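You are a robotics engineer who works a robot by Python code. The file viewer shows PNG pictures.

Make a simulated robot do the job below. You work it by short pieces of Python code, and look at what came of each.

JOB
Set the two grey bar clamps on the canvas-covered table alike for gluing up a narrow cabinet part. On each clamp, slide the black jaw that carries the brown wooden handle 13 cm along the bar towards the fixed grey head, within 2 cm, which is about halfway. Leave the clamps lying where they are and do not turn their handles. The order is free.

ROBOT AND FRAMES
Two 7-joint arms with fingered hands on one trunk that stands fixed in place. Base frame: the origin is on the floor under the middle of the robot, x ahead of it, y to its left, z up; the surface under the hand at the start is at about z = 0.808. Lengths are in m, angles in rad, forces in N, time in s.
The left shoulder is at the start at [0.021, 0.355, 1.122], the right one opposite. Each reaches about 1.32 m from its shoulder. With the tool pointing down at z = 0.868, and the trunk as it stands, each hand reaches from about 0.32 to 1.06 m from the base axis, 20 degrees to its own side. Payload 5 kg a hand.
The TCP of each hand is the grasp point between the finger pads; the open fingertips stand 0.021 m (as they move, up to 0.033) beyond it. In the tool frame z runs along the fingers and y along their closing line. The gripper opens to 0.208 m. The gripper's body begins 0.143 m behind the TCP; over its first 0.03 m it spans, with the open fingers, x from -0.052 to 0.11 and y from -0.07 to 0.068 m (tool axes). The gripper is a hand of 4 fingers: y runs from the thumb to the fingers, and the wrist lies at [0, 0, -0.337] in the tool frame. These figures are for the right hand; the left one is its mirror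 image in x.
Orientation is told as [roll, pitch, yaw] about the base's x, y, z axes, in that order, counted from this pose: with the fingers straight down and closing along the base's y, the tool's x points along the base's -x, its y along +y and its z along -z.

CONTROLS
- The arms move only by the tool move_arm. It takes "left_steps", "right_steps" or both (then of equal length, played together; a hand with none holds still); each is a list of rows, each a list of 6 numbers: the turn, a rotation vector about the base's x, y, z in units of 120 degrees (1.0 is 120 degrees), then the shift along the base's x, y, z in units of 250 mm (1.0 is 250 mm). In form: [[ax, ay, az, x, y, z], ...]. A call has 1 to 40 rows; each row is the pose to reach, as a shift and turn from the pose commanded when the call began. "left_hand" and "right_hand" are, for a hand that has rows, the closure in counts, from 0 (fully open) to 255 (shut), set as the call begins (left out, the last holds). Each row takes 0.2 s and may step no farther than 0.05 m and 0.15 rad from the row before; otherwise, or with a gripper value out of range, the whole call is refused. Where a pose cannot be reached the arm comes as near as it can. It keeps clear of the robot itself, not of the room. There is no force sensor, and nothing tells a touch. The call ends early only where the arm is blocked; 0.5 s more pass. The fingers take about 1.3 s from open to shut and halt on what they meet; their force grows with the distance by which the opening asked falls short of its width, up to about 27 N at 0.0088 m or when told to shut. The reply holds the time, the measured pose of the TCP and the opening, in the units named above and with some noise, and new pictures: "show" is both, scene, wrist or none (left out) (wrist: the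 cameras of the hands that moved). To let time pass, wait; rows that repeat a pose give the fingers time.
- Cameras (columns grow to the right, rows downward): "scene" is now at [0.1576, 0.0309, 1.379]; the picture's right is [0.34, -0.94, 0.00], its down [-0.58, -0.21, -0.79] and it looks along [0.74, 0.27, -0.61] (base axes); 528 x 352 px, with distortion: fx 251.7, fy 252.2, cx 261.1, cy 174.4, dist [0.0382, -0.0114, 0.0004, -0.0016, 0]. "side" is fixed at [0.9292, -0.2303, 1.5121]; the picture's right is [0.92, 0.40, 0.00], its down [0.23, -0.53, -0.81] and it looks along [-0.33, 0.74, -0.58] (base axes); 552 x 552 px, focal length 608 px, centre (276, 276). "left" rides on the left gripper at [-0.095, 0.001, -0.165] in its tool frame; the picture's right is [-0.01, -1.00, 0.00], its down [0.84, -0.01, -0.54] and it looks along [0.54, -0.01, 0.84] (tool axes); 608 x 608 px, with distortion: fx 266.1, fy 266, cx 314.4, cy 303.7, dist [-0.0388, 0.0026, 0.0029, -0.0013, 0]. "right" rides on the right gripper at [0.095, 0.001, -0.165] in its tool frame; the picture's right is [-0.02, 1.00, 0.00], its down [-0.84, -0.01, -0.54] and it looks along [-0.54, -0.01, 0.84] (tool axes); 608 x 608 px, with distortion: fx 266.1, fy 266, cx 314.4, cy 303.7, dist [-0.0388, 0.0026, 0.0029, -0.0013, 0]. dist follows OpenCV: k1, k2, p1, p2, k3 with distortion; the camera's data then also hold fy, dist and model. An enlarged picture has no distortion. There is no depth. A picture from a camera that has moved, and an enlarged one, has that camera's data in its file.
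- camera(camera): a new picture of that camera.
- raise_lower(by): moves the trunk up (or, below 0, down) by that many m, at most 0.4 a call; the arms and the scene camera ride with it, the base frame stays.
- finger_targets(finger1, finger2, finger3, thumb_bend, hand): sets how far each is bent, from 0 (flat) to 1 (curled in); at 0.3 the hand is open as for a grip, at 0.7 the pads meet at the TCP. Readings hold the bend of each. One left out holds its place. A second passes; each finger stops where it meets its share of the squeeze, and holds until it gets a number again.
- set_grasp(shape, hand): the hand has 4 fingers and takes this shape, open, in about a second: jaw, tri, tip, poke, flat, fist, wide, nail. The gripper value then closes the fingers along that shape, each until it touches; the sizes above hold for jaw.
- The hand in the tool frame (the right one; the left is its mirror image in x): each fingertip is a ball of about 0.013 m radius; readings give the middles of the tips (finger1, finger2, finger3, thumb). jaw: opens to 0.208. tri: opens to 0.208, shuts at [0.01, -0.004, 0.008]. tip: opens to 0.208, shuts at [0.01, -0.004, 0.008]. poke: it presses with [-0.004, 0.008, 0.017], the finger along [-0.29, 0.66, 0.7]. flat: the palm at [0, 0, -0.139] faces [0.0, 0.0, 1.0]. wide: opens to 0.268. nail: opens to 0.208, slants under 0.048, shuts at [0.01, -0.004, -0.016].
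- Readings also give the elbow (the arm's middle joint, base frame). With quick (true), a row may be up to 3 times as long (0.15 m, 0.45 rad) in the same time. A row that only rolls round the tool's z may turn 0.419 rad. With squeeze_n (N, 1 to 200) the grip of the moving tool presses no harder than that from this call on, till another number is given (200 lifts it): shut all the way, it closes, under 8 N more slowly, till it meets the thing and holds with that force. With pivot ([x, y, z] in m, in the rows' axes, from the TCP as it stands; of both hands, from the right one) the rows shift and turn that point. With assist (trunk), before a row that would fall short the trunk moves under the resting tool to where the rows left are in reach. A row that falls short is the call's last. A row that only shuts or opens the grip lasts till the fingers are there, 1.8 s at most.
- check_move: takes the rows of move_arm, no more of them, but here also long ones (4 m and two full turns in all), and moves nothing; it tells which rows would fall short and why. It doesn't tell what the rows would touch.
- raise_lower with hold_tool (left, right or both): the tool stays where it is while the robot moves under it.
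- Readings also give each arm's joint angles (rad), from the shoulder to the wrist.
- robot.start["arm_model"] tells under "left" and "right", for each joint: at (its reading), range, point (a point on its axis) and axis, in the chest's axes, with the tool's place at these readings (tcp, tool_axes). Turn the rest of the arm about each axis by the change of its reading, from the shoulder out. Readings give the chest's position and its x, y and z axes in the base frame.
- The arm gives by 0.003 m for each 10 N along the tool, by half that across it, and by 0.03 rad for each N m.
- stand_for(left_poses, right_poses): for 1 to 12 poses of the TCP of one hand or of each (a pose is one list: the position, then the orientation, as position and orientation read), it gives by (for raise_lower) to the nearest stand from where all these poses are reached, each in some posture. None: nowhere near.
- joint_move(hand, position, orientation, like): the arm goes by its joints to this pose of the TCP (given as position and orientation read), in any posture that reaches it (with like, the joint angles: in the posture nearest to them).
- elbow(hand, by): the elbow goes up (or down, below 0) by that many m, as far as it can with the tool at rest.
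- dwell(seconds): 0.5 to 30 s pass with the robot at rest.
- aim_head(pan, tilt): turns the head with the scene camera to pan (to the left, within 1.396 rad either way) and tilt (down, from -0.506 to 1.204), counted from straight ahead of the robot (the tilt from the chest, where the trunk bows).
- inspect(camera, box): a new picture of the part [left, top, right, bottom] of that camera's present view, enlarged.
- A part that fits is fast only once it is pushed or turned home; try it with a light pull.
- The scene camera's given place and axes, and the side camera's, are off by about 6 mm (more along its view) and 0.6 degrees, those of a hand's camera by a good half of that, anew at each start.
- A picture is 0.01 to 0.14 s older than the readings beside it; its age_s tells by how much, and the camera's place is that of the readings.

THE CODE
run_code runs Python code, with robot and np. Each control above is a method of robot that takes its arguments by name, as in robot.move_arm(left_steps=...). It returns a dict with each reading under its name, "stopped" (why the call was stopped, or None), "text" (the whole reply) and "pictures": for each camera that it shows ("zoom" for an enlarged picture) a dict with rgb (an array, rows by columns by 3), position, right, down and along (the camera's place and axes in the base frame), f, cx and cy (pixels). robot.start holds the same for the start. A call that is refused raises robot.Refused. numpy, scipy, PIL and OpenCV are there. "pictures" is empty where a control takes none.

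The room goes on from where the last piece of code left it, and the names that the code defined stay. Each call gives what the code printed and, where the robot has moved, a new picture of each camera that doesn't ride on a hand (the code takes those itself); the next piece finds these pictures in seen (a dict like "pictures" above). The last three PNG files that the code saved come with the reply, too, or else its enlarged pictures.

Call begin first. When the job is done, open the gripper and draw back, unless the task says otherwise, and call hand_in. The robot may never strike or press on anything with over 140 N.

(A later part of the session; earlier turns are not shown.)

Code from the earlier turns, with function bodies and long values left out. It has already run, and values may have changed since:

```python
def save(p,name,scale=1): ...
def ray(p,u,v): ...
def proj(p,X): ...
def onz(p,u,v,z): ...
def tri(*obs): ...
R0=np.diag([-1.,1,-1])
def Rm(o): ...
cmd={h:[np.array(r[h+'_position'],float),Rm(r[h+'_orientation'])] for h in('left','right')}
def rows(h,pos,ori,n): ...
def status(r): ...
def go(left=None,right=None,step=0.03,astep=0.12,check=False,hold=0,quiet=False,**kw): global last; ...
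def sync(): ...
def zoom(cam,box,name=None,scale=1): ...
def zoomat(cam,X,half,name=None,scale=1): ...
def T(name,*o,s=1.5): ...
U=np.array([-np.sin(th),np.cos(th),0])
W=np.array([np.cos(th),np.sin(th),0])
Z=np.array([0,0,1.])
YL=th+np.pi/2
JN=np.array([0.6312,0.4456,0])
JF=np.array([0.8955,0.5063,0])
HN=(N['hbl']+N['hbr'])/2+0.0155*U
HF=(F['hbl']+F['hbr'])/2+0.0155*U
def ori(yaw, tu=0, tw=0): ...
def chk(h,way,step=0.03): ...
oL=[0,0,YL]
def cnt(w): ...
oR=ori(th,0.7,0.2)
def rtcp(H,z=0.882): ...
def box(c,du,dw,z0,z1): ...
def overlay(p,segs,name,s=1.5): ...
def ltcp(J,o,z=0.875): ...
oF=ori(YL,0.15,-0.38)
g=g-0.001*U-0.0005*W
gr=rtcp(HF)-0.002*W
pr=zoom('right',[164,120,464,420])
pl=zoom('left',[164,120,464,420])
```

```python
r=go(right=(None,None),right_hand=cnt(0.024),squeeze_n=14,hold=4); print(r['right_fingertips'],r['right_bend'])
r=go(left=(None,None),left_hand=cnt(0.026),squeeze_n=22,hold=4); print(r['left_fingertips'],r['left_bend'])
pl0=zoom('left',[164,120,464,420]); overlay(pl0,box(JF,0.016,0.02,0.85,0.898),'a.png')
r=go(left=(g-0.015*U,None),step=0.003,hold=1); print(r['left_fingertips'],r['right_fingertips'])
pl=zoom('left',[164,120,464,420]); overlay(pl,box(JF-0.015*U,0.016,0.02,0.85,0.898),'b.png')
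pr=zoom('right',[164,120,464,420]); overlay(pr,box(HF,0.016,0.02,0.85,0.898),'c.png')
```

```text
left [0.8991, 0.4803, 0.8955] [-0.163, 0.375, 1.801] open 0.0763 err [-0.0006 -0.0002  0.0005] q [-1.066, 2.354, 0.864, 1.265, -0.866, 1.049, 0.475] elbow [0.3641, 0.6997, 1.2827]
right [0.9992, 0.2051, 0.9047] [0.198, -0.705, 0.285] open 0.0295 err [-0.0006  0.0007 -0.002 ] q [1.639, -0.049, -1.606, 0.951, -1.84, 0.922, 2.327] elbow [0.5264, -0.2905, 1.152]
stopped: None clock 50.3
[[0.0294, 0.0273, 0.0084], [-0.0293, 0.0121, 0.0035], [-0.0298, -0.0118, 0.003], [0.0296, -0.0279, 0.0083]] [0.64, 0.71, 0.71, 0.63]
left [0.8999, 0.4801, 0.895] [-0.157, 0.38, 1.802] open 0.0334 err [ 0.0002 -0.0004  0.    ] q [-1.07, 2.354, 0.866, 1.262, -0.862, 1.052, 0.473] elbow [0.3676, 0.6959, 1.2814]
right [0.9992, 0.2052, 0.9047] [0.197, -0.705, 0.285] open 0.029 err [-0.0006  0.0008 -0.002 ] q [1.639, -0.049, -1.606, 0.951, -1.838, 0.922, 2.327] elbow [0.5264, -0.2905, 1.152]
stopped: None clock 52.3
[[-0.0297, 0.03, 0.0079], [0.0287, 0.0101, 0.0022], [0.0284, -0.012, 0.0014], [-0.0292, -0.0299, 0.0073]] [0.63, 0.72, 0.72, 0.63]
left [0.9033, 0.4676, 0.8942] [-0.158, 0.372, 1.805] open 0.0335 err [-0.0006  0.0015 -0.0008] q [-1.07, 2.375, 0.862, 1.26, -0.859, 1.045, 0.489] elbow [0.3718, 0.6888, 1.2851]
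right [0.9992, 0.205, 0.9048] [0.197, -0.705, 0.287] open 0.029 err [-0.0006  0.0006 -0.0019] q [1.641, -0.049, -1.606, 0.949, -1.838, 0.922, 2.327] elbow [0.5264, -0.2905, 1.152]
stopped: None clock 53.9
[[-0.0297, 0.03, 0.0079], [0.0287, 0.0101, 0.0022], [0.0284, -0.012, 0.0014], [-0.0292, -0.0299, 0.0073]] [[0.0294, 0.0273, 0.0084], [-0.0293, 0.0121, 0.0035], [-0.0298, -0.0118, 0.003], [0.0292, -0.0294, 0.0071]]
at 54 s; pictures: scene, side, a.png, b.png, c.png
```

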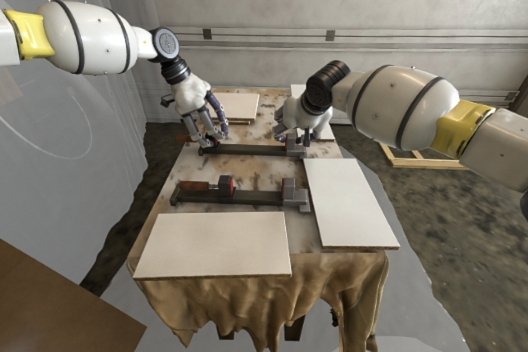

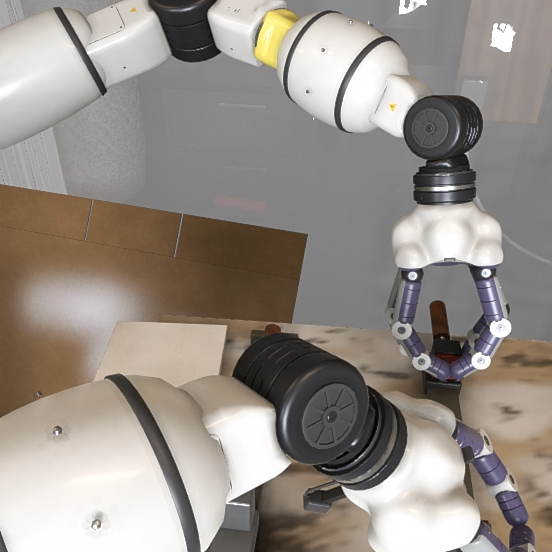

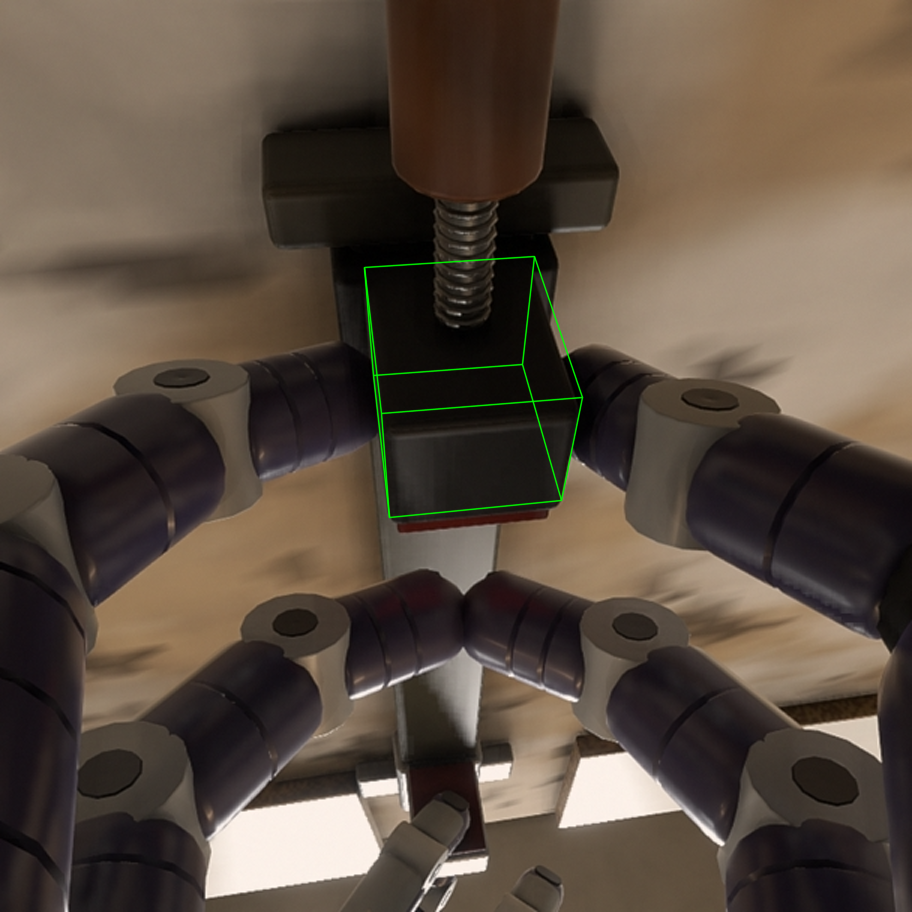

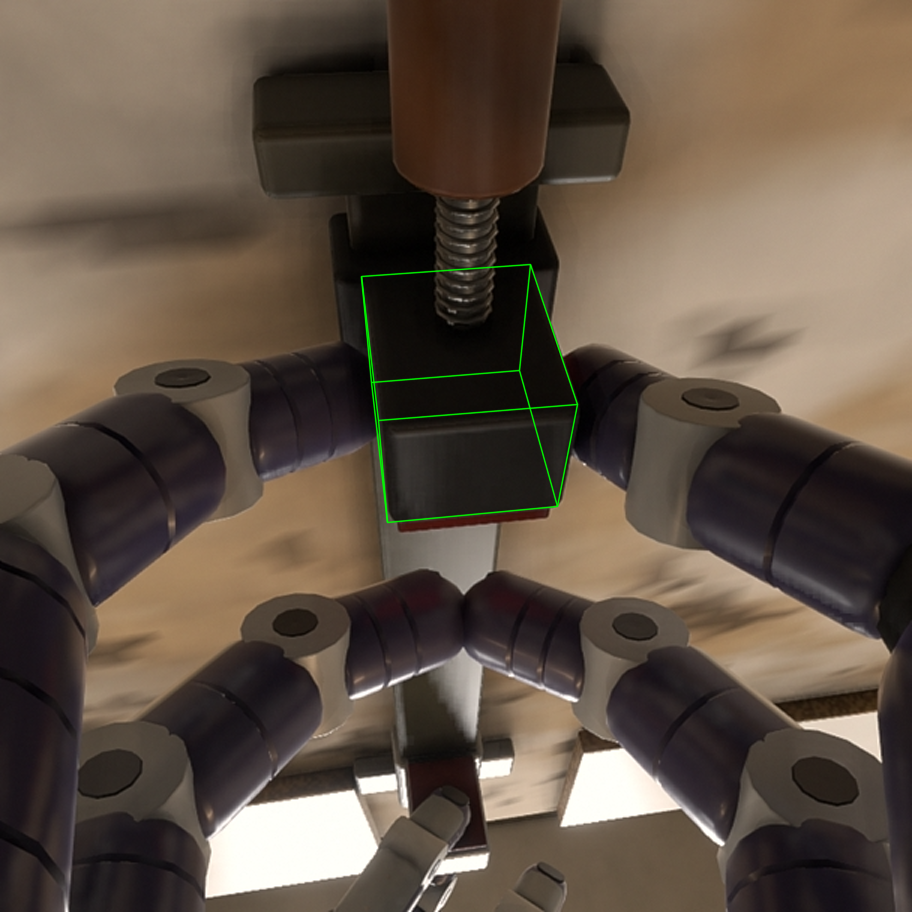

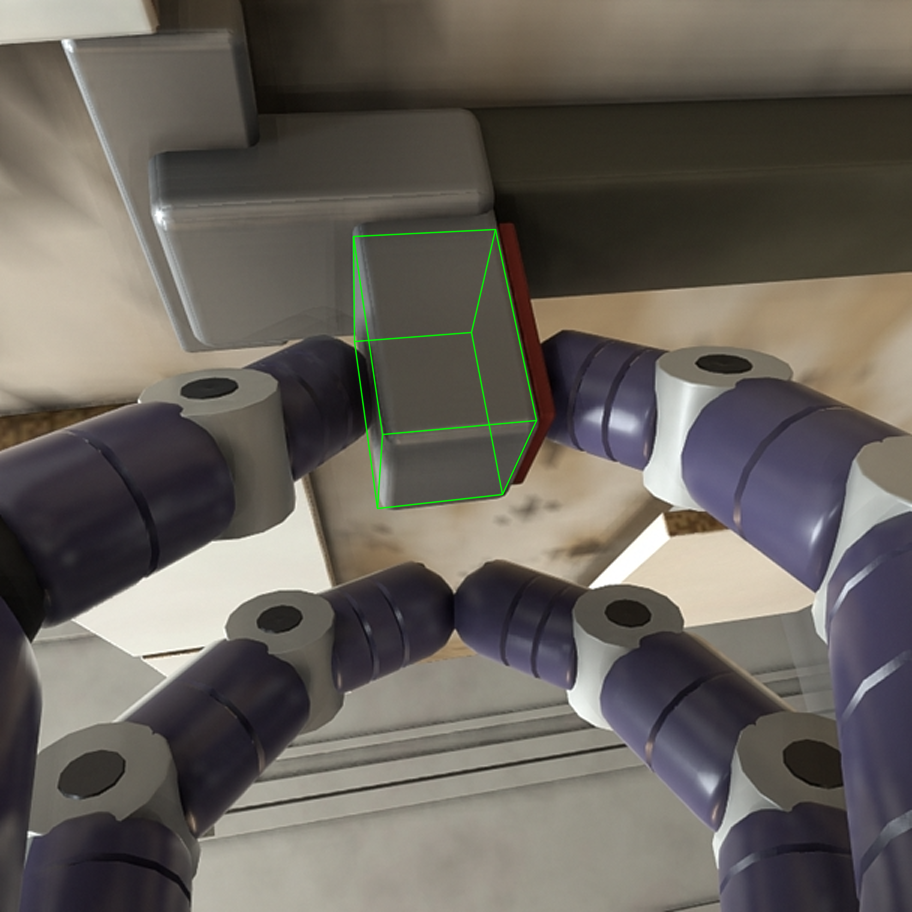

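```python
r=go(left=(g-0.09*U,None),step=0.008)
if not r['stopped']:
    r=go(left=(g-0.131*U,None),step=0.007,hold=2)
pl=zoom('left',[164,120,464,420]); overlay(pl,box(JF-0.13*U,0.016,0.02,0.85,0.898),'b.png')
pr=robot.camera(camera='right')['pictures']['right']; overlay(pr,box(HF,0.016,0.02,0.85,0.898),'c.png')
```

```text
left [0.9248, 0.3959, 0.8943] [-0.156, 0.37, 1.805] open 0.0335 err [-0.0002  0.0018 -0.0007] q [-1.084, 2.484, 0.857, 1.239, -0.829, 1.007, 0.552] elbow [0.4044, 0.6447, 1.2972]
right [0.9993, 0.205, 0.9048] [0.196, -0.706, 0.287] open 0.029 err [-0.0005  0.0006 -0.0019] q [1.641, -0.049, -1.607, 0.949, -1.84, 0.922, 2.327] elbow [0.5264, -0.2905, 1.152]
stopped: None clock 56.2
left [0.9365, 0.3567, 0.8944] [-0.159, 0.371, 1.801] open 0.0335 err [-0.      0.0019 -0.0006] q [-1.093, 2.543, 0.855, 1.22, -0.815, 0.988, 0.583] elbow [0.4185, 0.6188, 1.3003]
right [0.9993, 0.205, 0.9048] [0.196, -0.706, 0.287] open 0.029 err [-0.0005  0.0006 -0.0019] q [1.641, -0.049, -1.607, 0.949, -1.84, 0.922, 2.327] elbow [0.5264, -0.2905, 1.152]
stopped: None clock 57.9
at 58 s; pictures: scene, side, b.png, c.png
```

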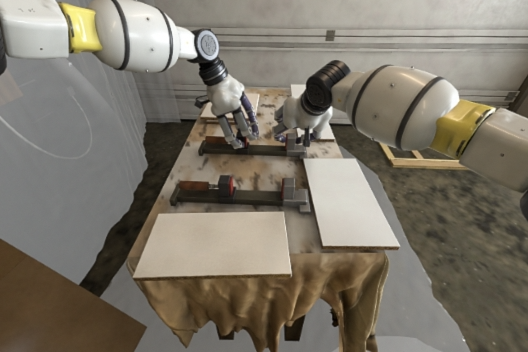

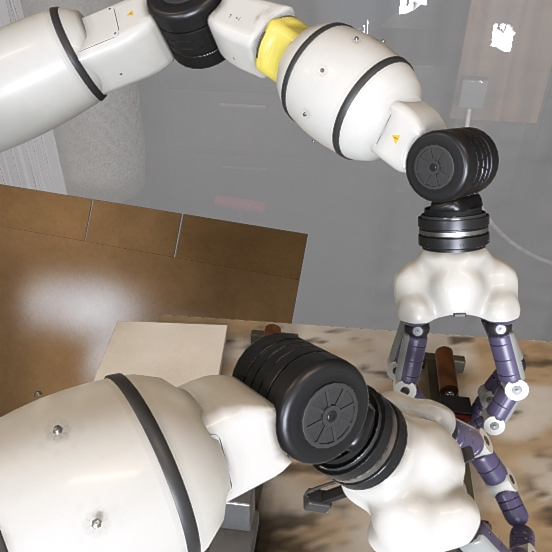

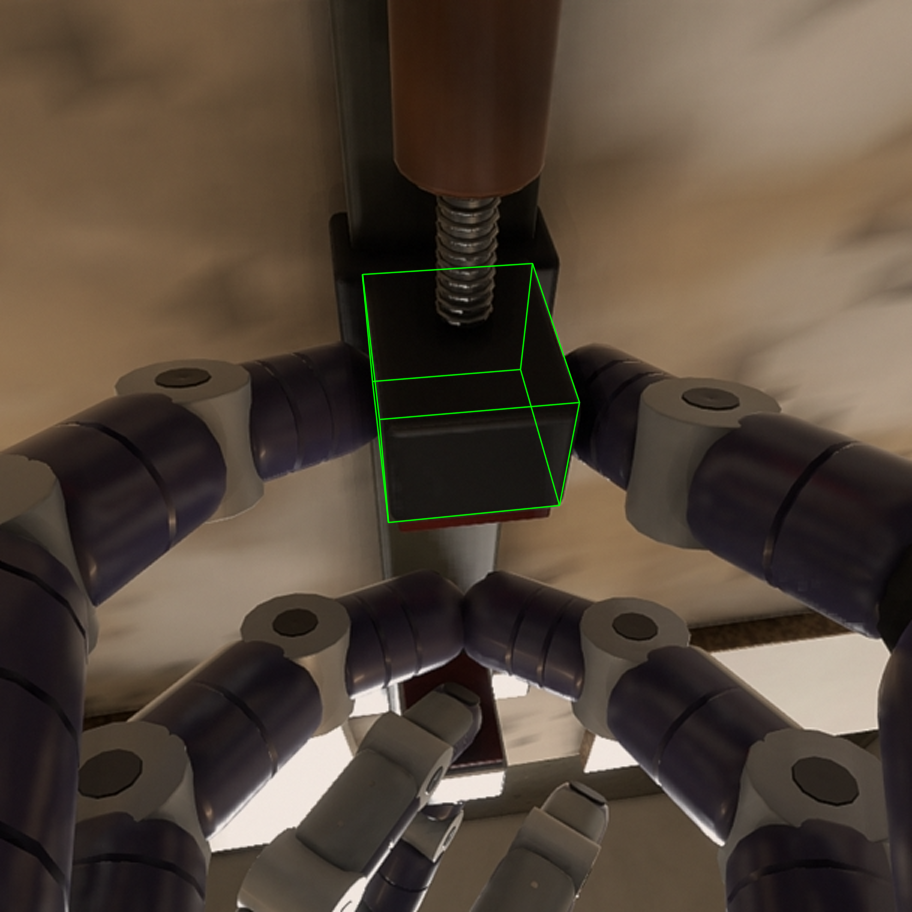

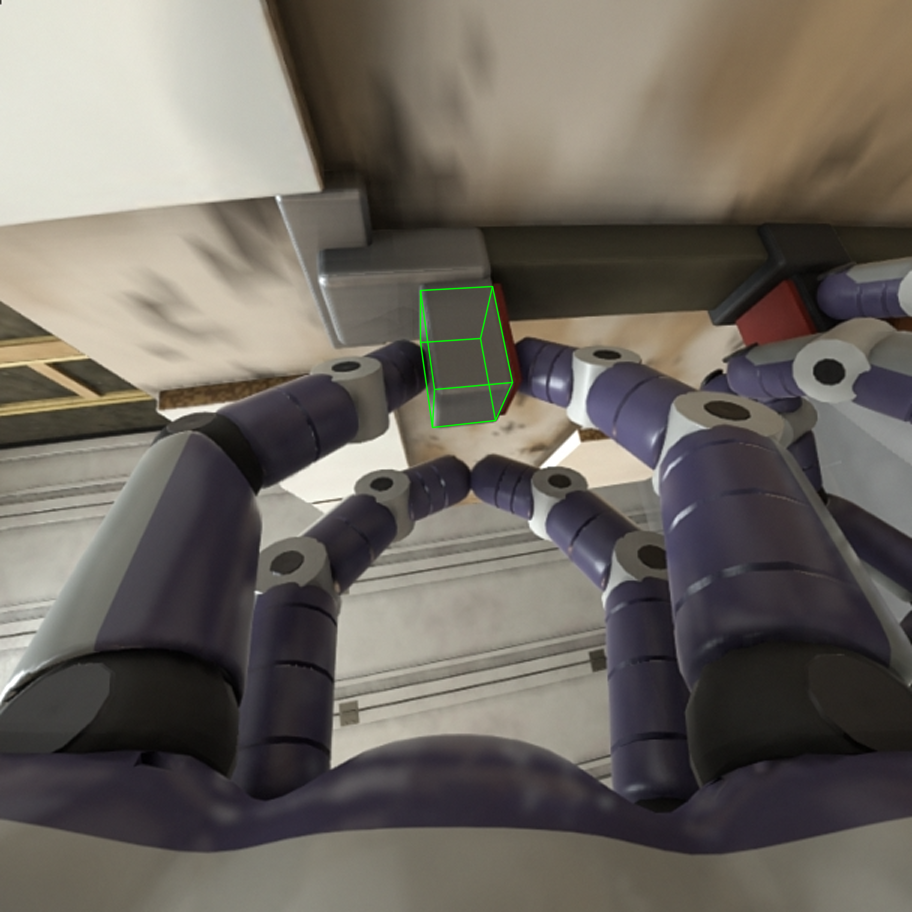

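```python
r=go(left=(None,None),left_hand=cnt(0.075),hold=3)
r=go(right=(None,None),right_hand=cnt(0.068),hold=3)
r=go(left=(cmd['left'][0]+0.10*Z,None),right=(cmd['right'][0]+0.10*Z,None),step=0.015)
go(right=([0.58,-0.12,1.08],[0,0,0.4]),check=True)
go(left=([0.76,0.48,1.03],oL),check=True)
```

```text
left [0.9365, 0.3547, 0.8953] [-0.162, 0.376, 1.801] open 0.0757 err [-0.     -0.0001  0.0003] q [-1.093, 2.543, 0.857, 1.223, -0.815, 0.981, 0.585] elbow [0.4186, 0.6182, 1.3016]
right [0.9993, 0.2049, 0.9048] [0.196, -0.706, 0.287] open 0.0287 err [-0.0005  0.0005 -0.0019] q [1.641, -0.049, -1.607, 0.949, -1.84, 0.922, 2.327] elbow [0.5264, -0.2905, 1.152]
stopped: None clock 59.7
left [0.9364, 0.355, 0.8953] [-0.162, 0.376, 1.801] open 0.0757 err [-0.0001  0.0002  0.0003] q [-1.093, 2.543, 0.857, 1.223, -0.815, 0.981, 0.585] elbow [0.4186, 0.6182, 1.3016]
right [0.9989, 0.2049, 0.905] [0.201, -0.704, 0.285] open 0.0671 err [-0.0009  0.0005 -0.0017] q [1.639, -0.047, -1.604, 0.951, -1.836, 0.92, 2.325] elbow [0.5279, -0.2948, 1.1522]
stopped: None clock 61.5
left [0.9359, 0.3541, 0.9955] [-0.162, 0.376, 1.801] open 0.0757 err [-0.0006 -0.0007  0.0005] q [-1.018, 2.557, 0.908, 1.162, -0.803, 1.122, 0.597] elbow [0.4105, 0.6104, 1.3347]
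right [0.9992, 0.2051, 1.0053] [0.202, -0.704, 0.286] open 0.0671 err [-0.0006  0.0007 -0.0014] q [1.728, -0.065, -1.538, 0.901, -1.763, 1.016, 2.255] elbow [0.5211, -0.2855, 1.1988]
stopped: None clock 63.4
every row is in reach
right fingertips at the last pose, as now bent (base frame): [[0.535, -0.087, 1.07], [0.589, -0.065, 1.071], [0.625, -0.15, 1.071], [0.571, -0.173, 1.07]]
every row is in reach
left fingertips at the last pose, as now bent (base frame): [[0.704, 0.493, 1.021], [0.72, 0.438, 1.021], [0.816, 0.466, 1.022], [0.801, 0.522, 1.022]]
at 63 s; pictures: scene, side
```

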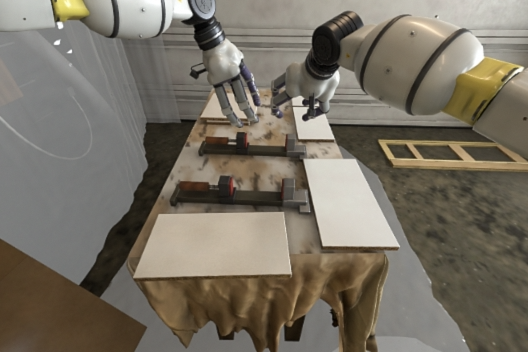

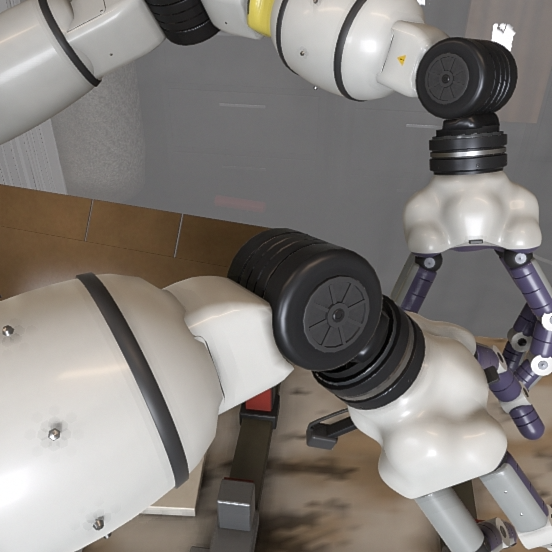

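```python
r=go(right=([0.58,-0.08,1.06],[0,0,0.4]))
r=go(left=([0.76,0.48,1.03],oL))
r=go(left=(None,None),right=(None,None),left_hand=0,right_hand=0,hold=5)
M=zoom('left',[170,170,470,470],'a.png',1.5)
segs=box(JN-0.13*U,0.016,0.02,0.85,0.898)+box(JF-0.13*U,0.016,0.02,0.85,0.898)+box(HN,0.016,0.02,0.85,0.898)+box(HF,0.016,0.02,0.85,0.898)
overlay(M,segs,'b.png')
zoom('side',[160,272,552,552],'c.png',1.5)
```

```text
left [0.9364, 0.3542, 0.996] [-0.164, 0.376, 1.801] open 0.0757 err [-0.0001 -0.0006  0.001 ] q [-1.016, 2.557, 0.908, 1.161, -0.801, 1.124, 0.595] elbow [0.4105, 0.6104, 1.3347]
right [0.5796, -0.0788, 1.058] [0.0, -0.017, 0.399] open 0.0671 err [-0.0004  0.0012 -0.002 ] q [1.967, 0.424, -1.487, 1.778, -1.182, 1.719, 2.569] elbow [0.4636, -0.5315, 1.3108]
stopped: None clock 67.3
left [0.7616, 0.4785, 1.0299] [-0.002, 0.004, 1.857] open 0.0757 err [ 0.0016 -0.0015 -0.0001] q [-0.771, 2.443, 0.778, 1.433, -0.965, 1.466, 0.749] elbow [0.3268, 0.6616, 1.3923]
right [0.5797, -0.0792, 1.0583] [0.002, -0.003, 0.4] open 0.0671 err [-0.0003  0.0008 -0.0017] q [1.965, 0.419, -1.489, 1.766, -1.171, 1.728, 2.564] elbow [0.461, -0.5293, 1.3051]
stopped: None clock 69.5
left [0.7613, 0.4787, 1.0299] [0.0, 0.002, 1.857] open 0.208 err [ 0.0013 -0.0013 -0.0001] q [-0.773, 2.445, 0.778, 1.431, -0.965, 1.47, 0.749] elbow [0.324, 0.6637, 1.3911]
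right [0.5795, -0.079, 1.0584] [0.002, -0.003, 0.4] open 0.2072 err [-0.0005  0.001  -0.0016] q [1.965, 0.419, -1.489, 1.766, -1.171, 1.728, 2.564] elbow [0.461, -0.5293, 1.3051]
stopped: None clock 71.9
at 72 s; pictures: scene, side, a.png, b.png, c.png
```

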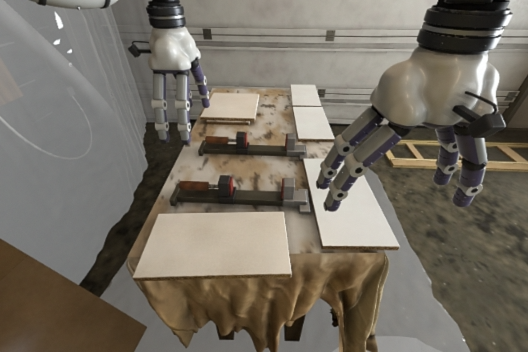

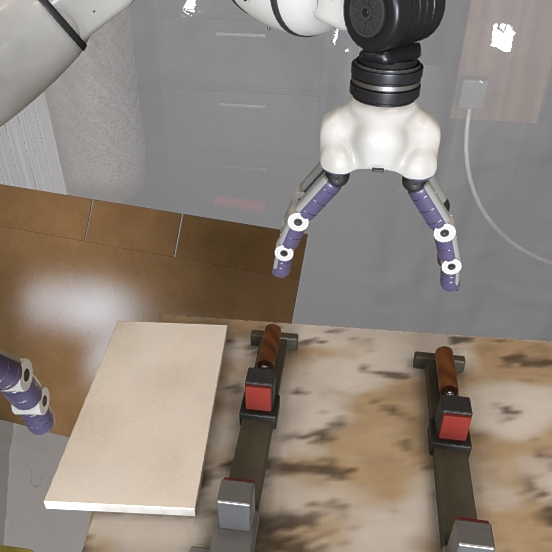

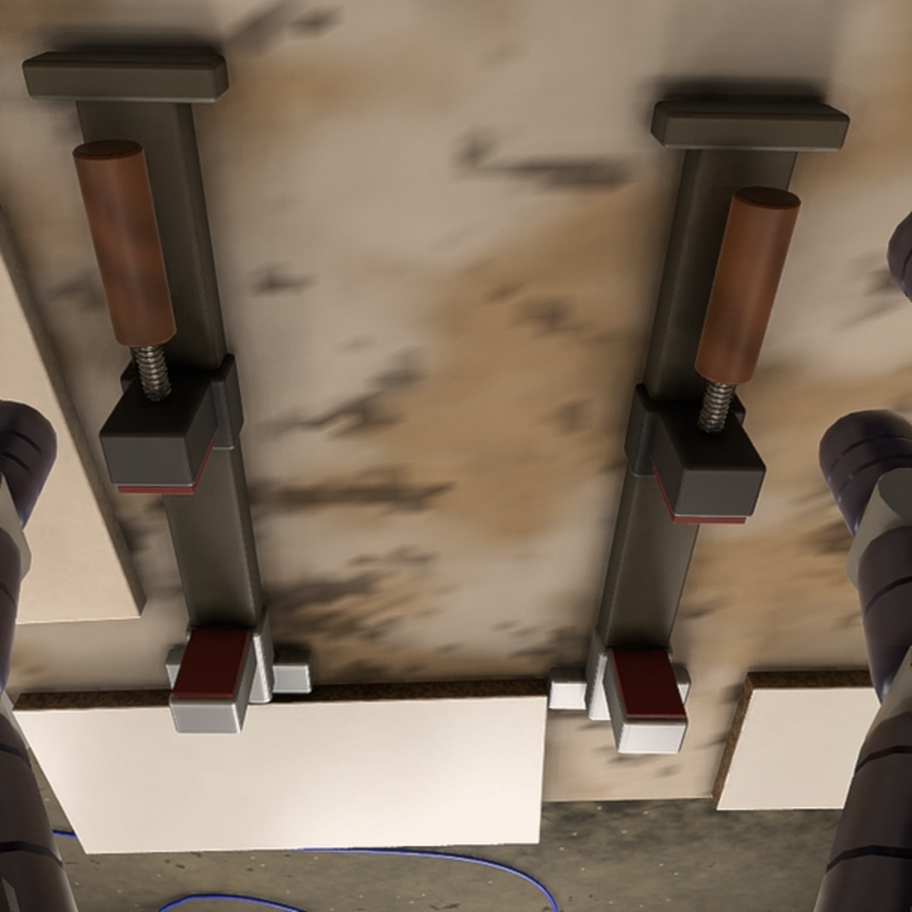

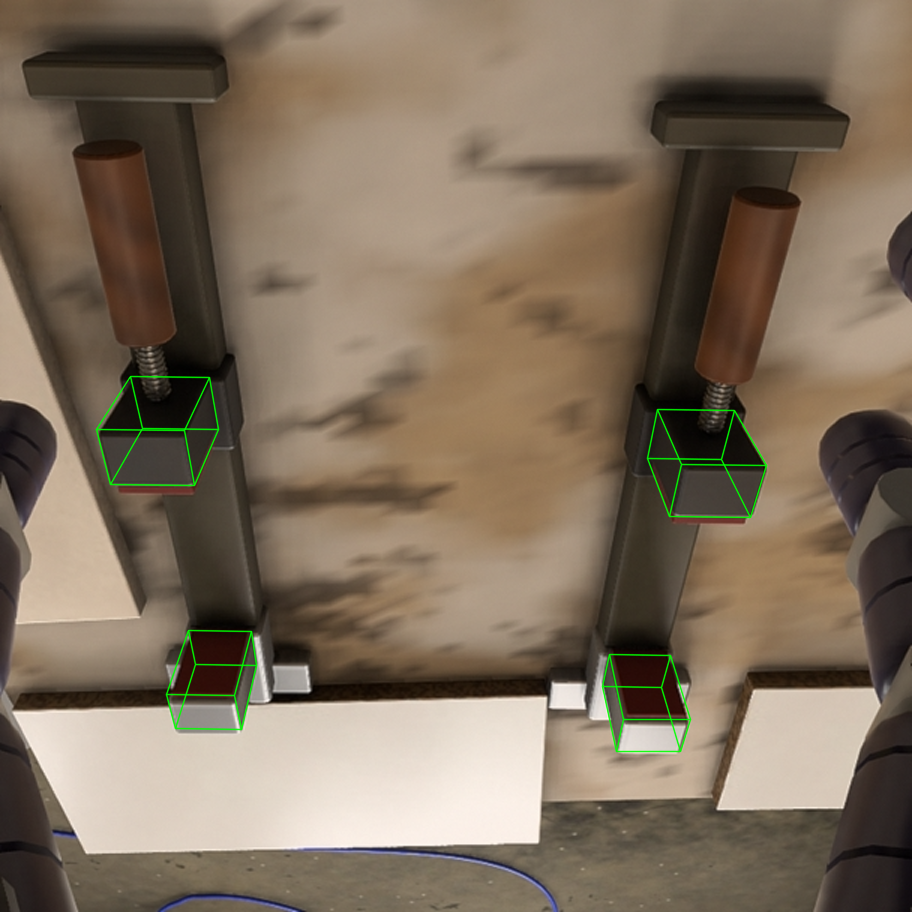

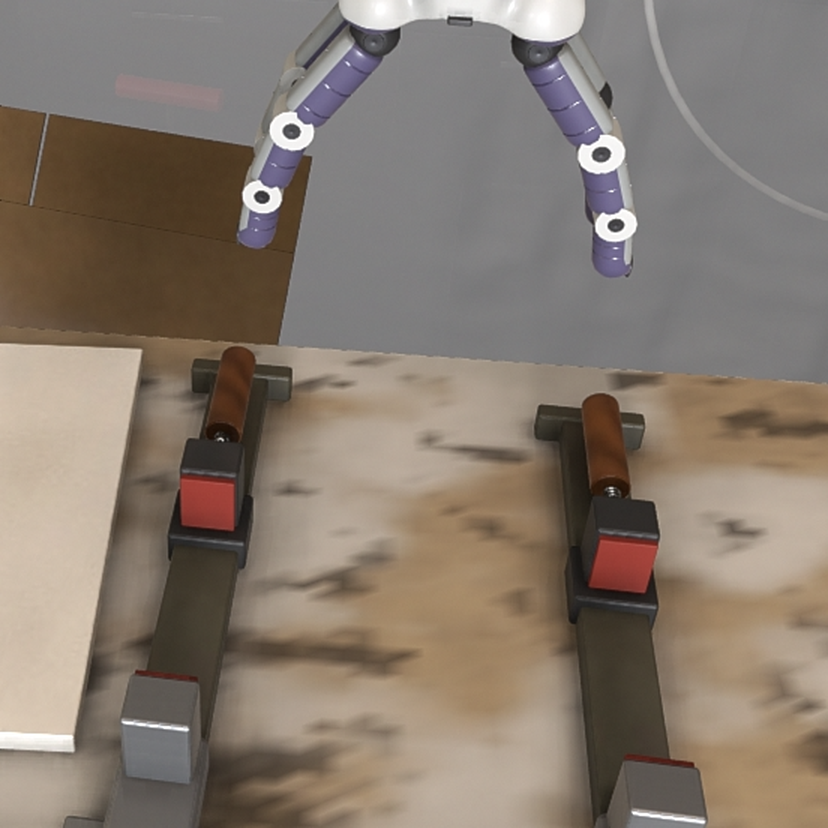

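```python
for nm,j,h,g0 in(('near',(156,492),(205,695),0.2796),('far',(708,522),(656,715),0.2815)):
    a=onz(M,j[0]/1.5,j[1]/1.5,0.8965);b=onz(M,h[0]/1.5,h[1]/1.5,0.896)
    print(nm,'gap',round((a-b)@U,4),'travel',round(g0-(a-b)@U,4),a,b)
r=go(left=([0.52,0.60,1.08],oL),hold=1)
robot.dwell(seconds=2)
zoom('scene',[120,110,330,250],'a.png',1.6)
```

```text
near gap 0.1531 travel 0.1265 [0.674  0.3002 0.8965] [0.7185 0.1537 0.896 ]
far gap 0.1528 travel 0.1287 [0.9381 0.3621 0.8965] [0.9807 0.2153 0.896 ]
left [0.5202, 0.5997, 1.0784] [-0.002, 0.002, 1.857] open 0.208 err [ 0.0002 -0.0003 -0.0016] q [-0.279, 1.967, 0.639, 1.909, -1.096, 1.731, 0.845] elbow [0.1113, 0.8172, 1.3208]
right [0.5793, -0.079, 1.0585] [0.002, -0.003, 0.4] open 0.2072 err [-0.0007  0.001  -0.0015] q [1.965, 0.419, -1.489, 1.766, -1.173, 1.726, 2.564] elbow [0.4628, -0.5303, 1.3097]
stopped: None clock 74.6
at 77 s; pictures: scene, side, a.png
```

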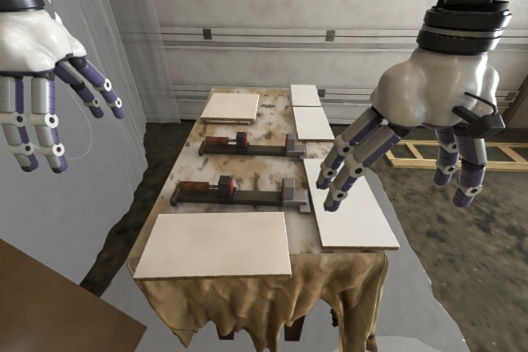

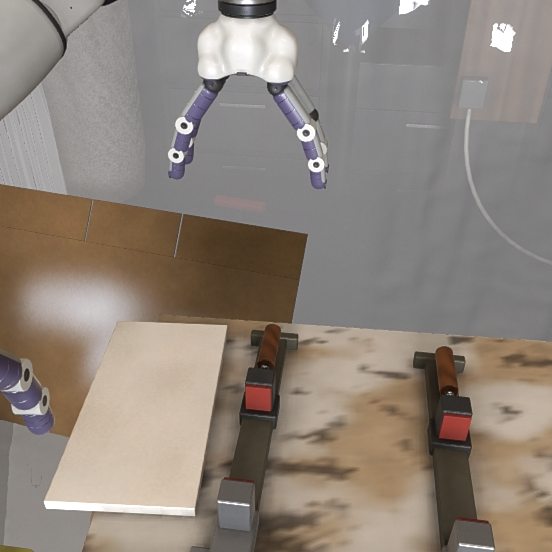

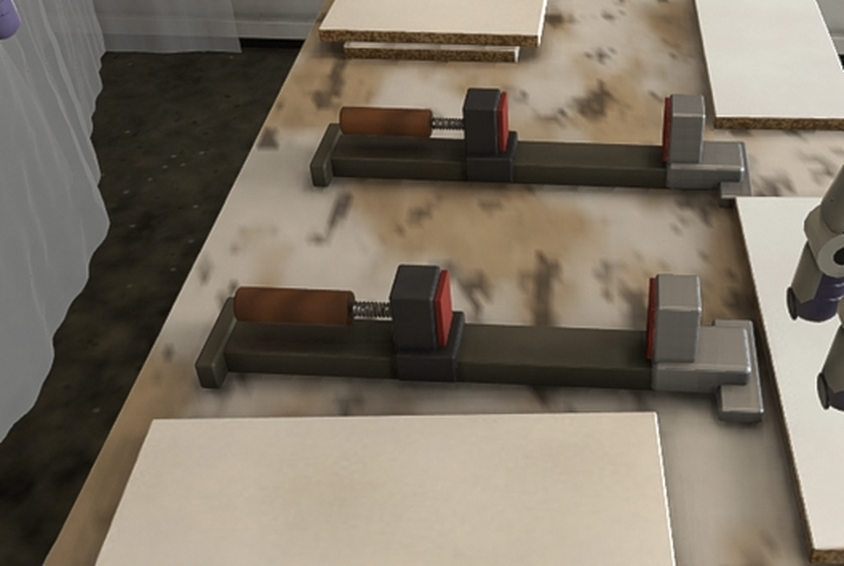

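Request:
hand_in()

```text
Handed in.
```

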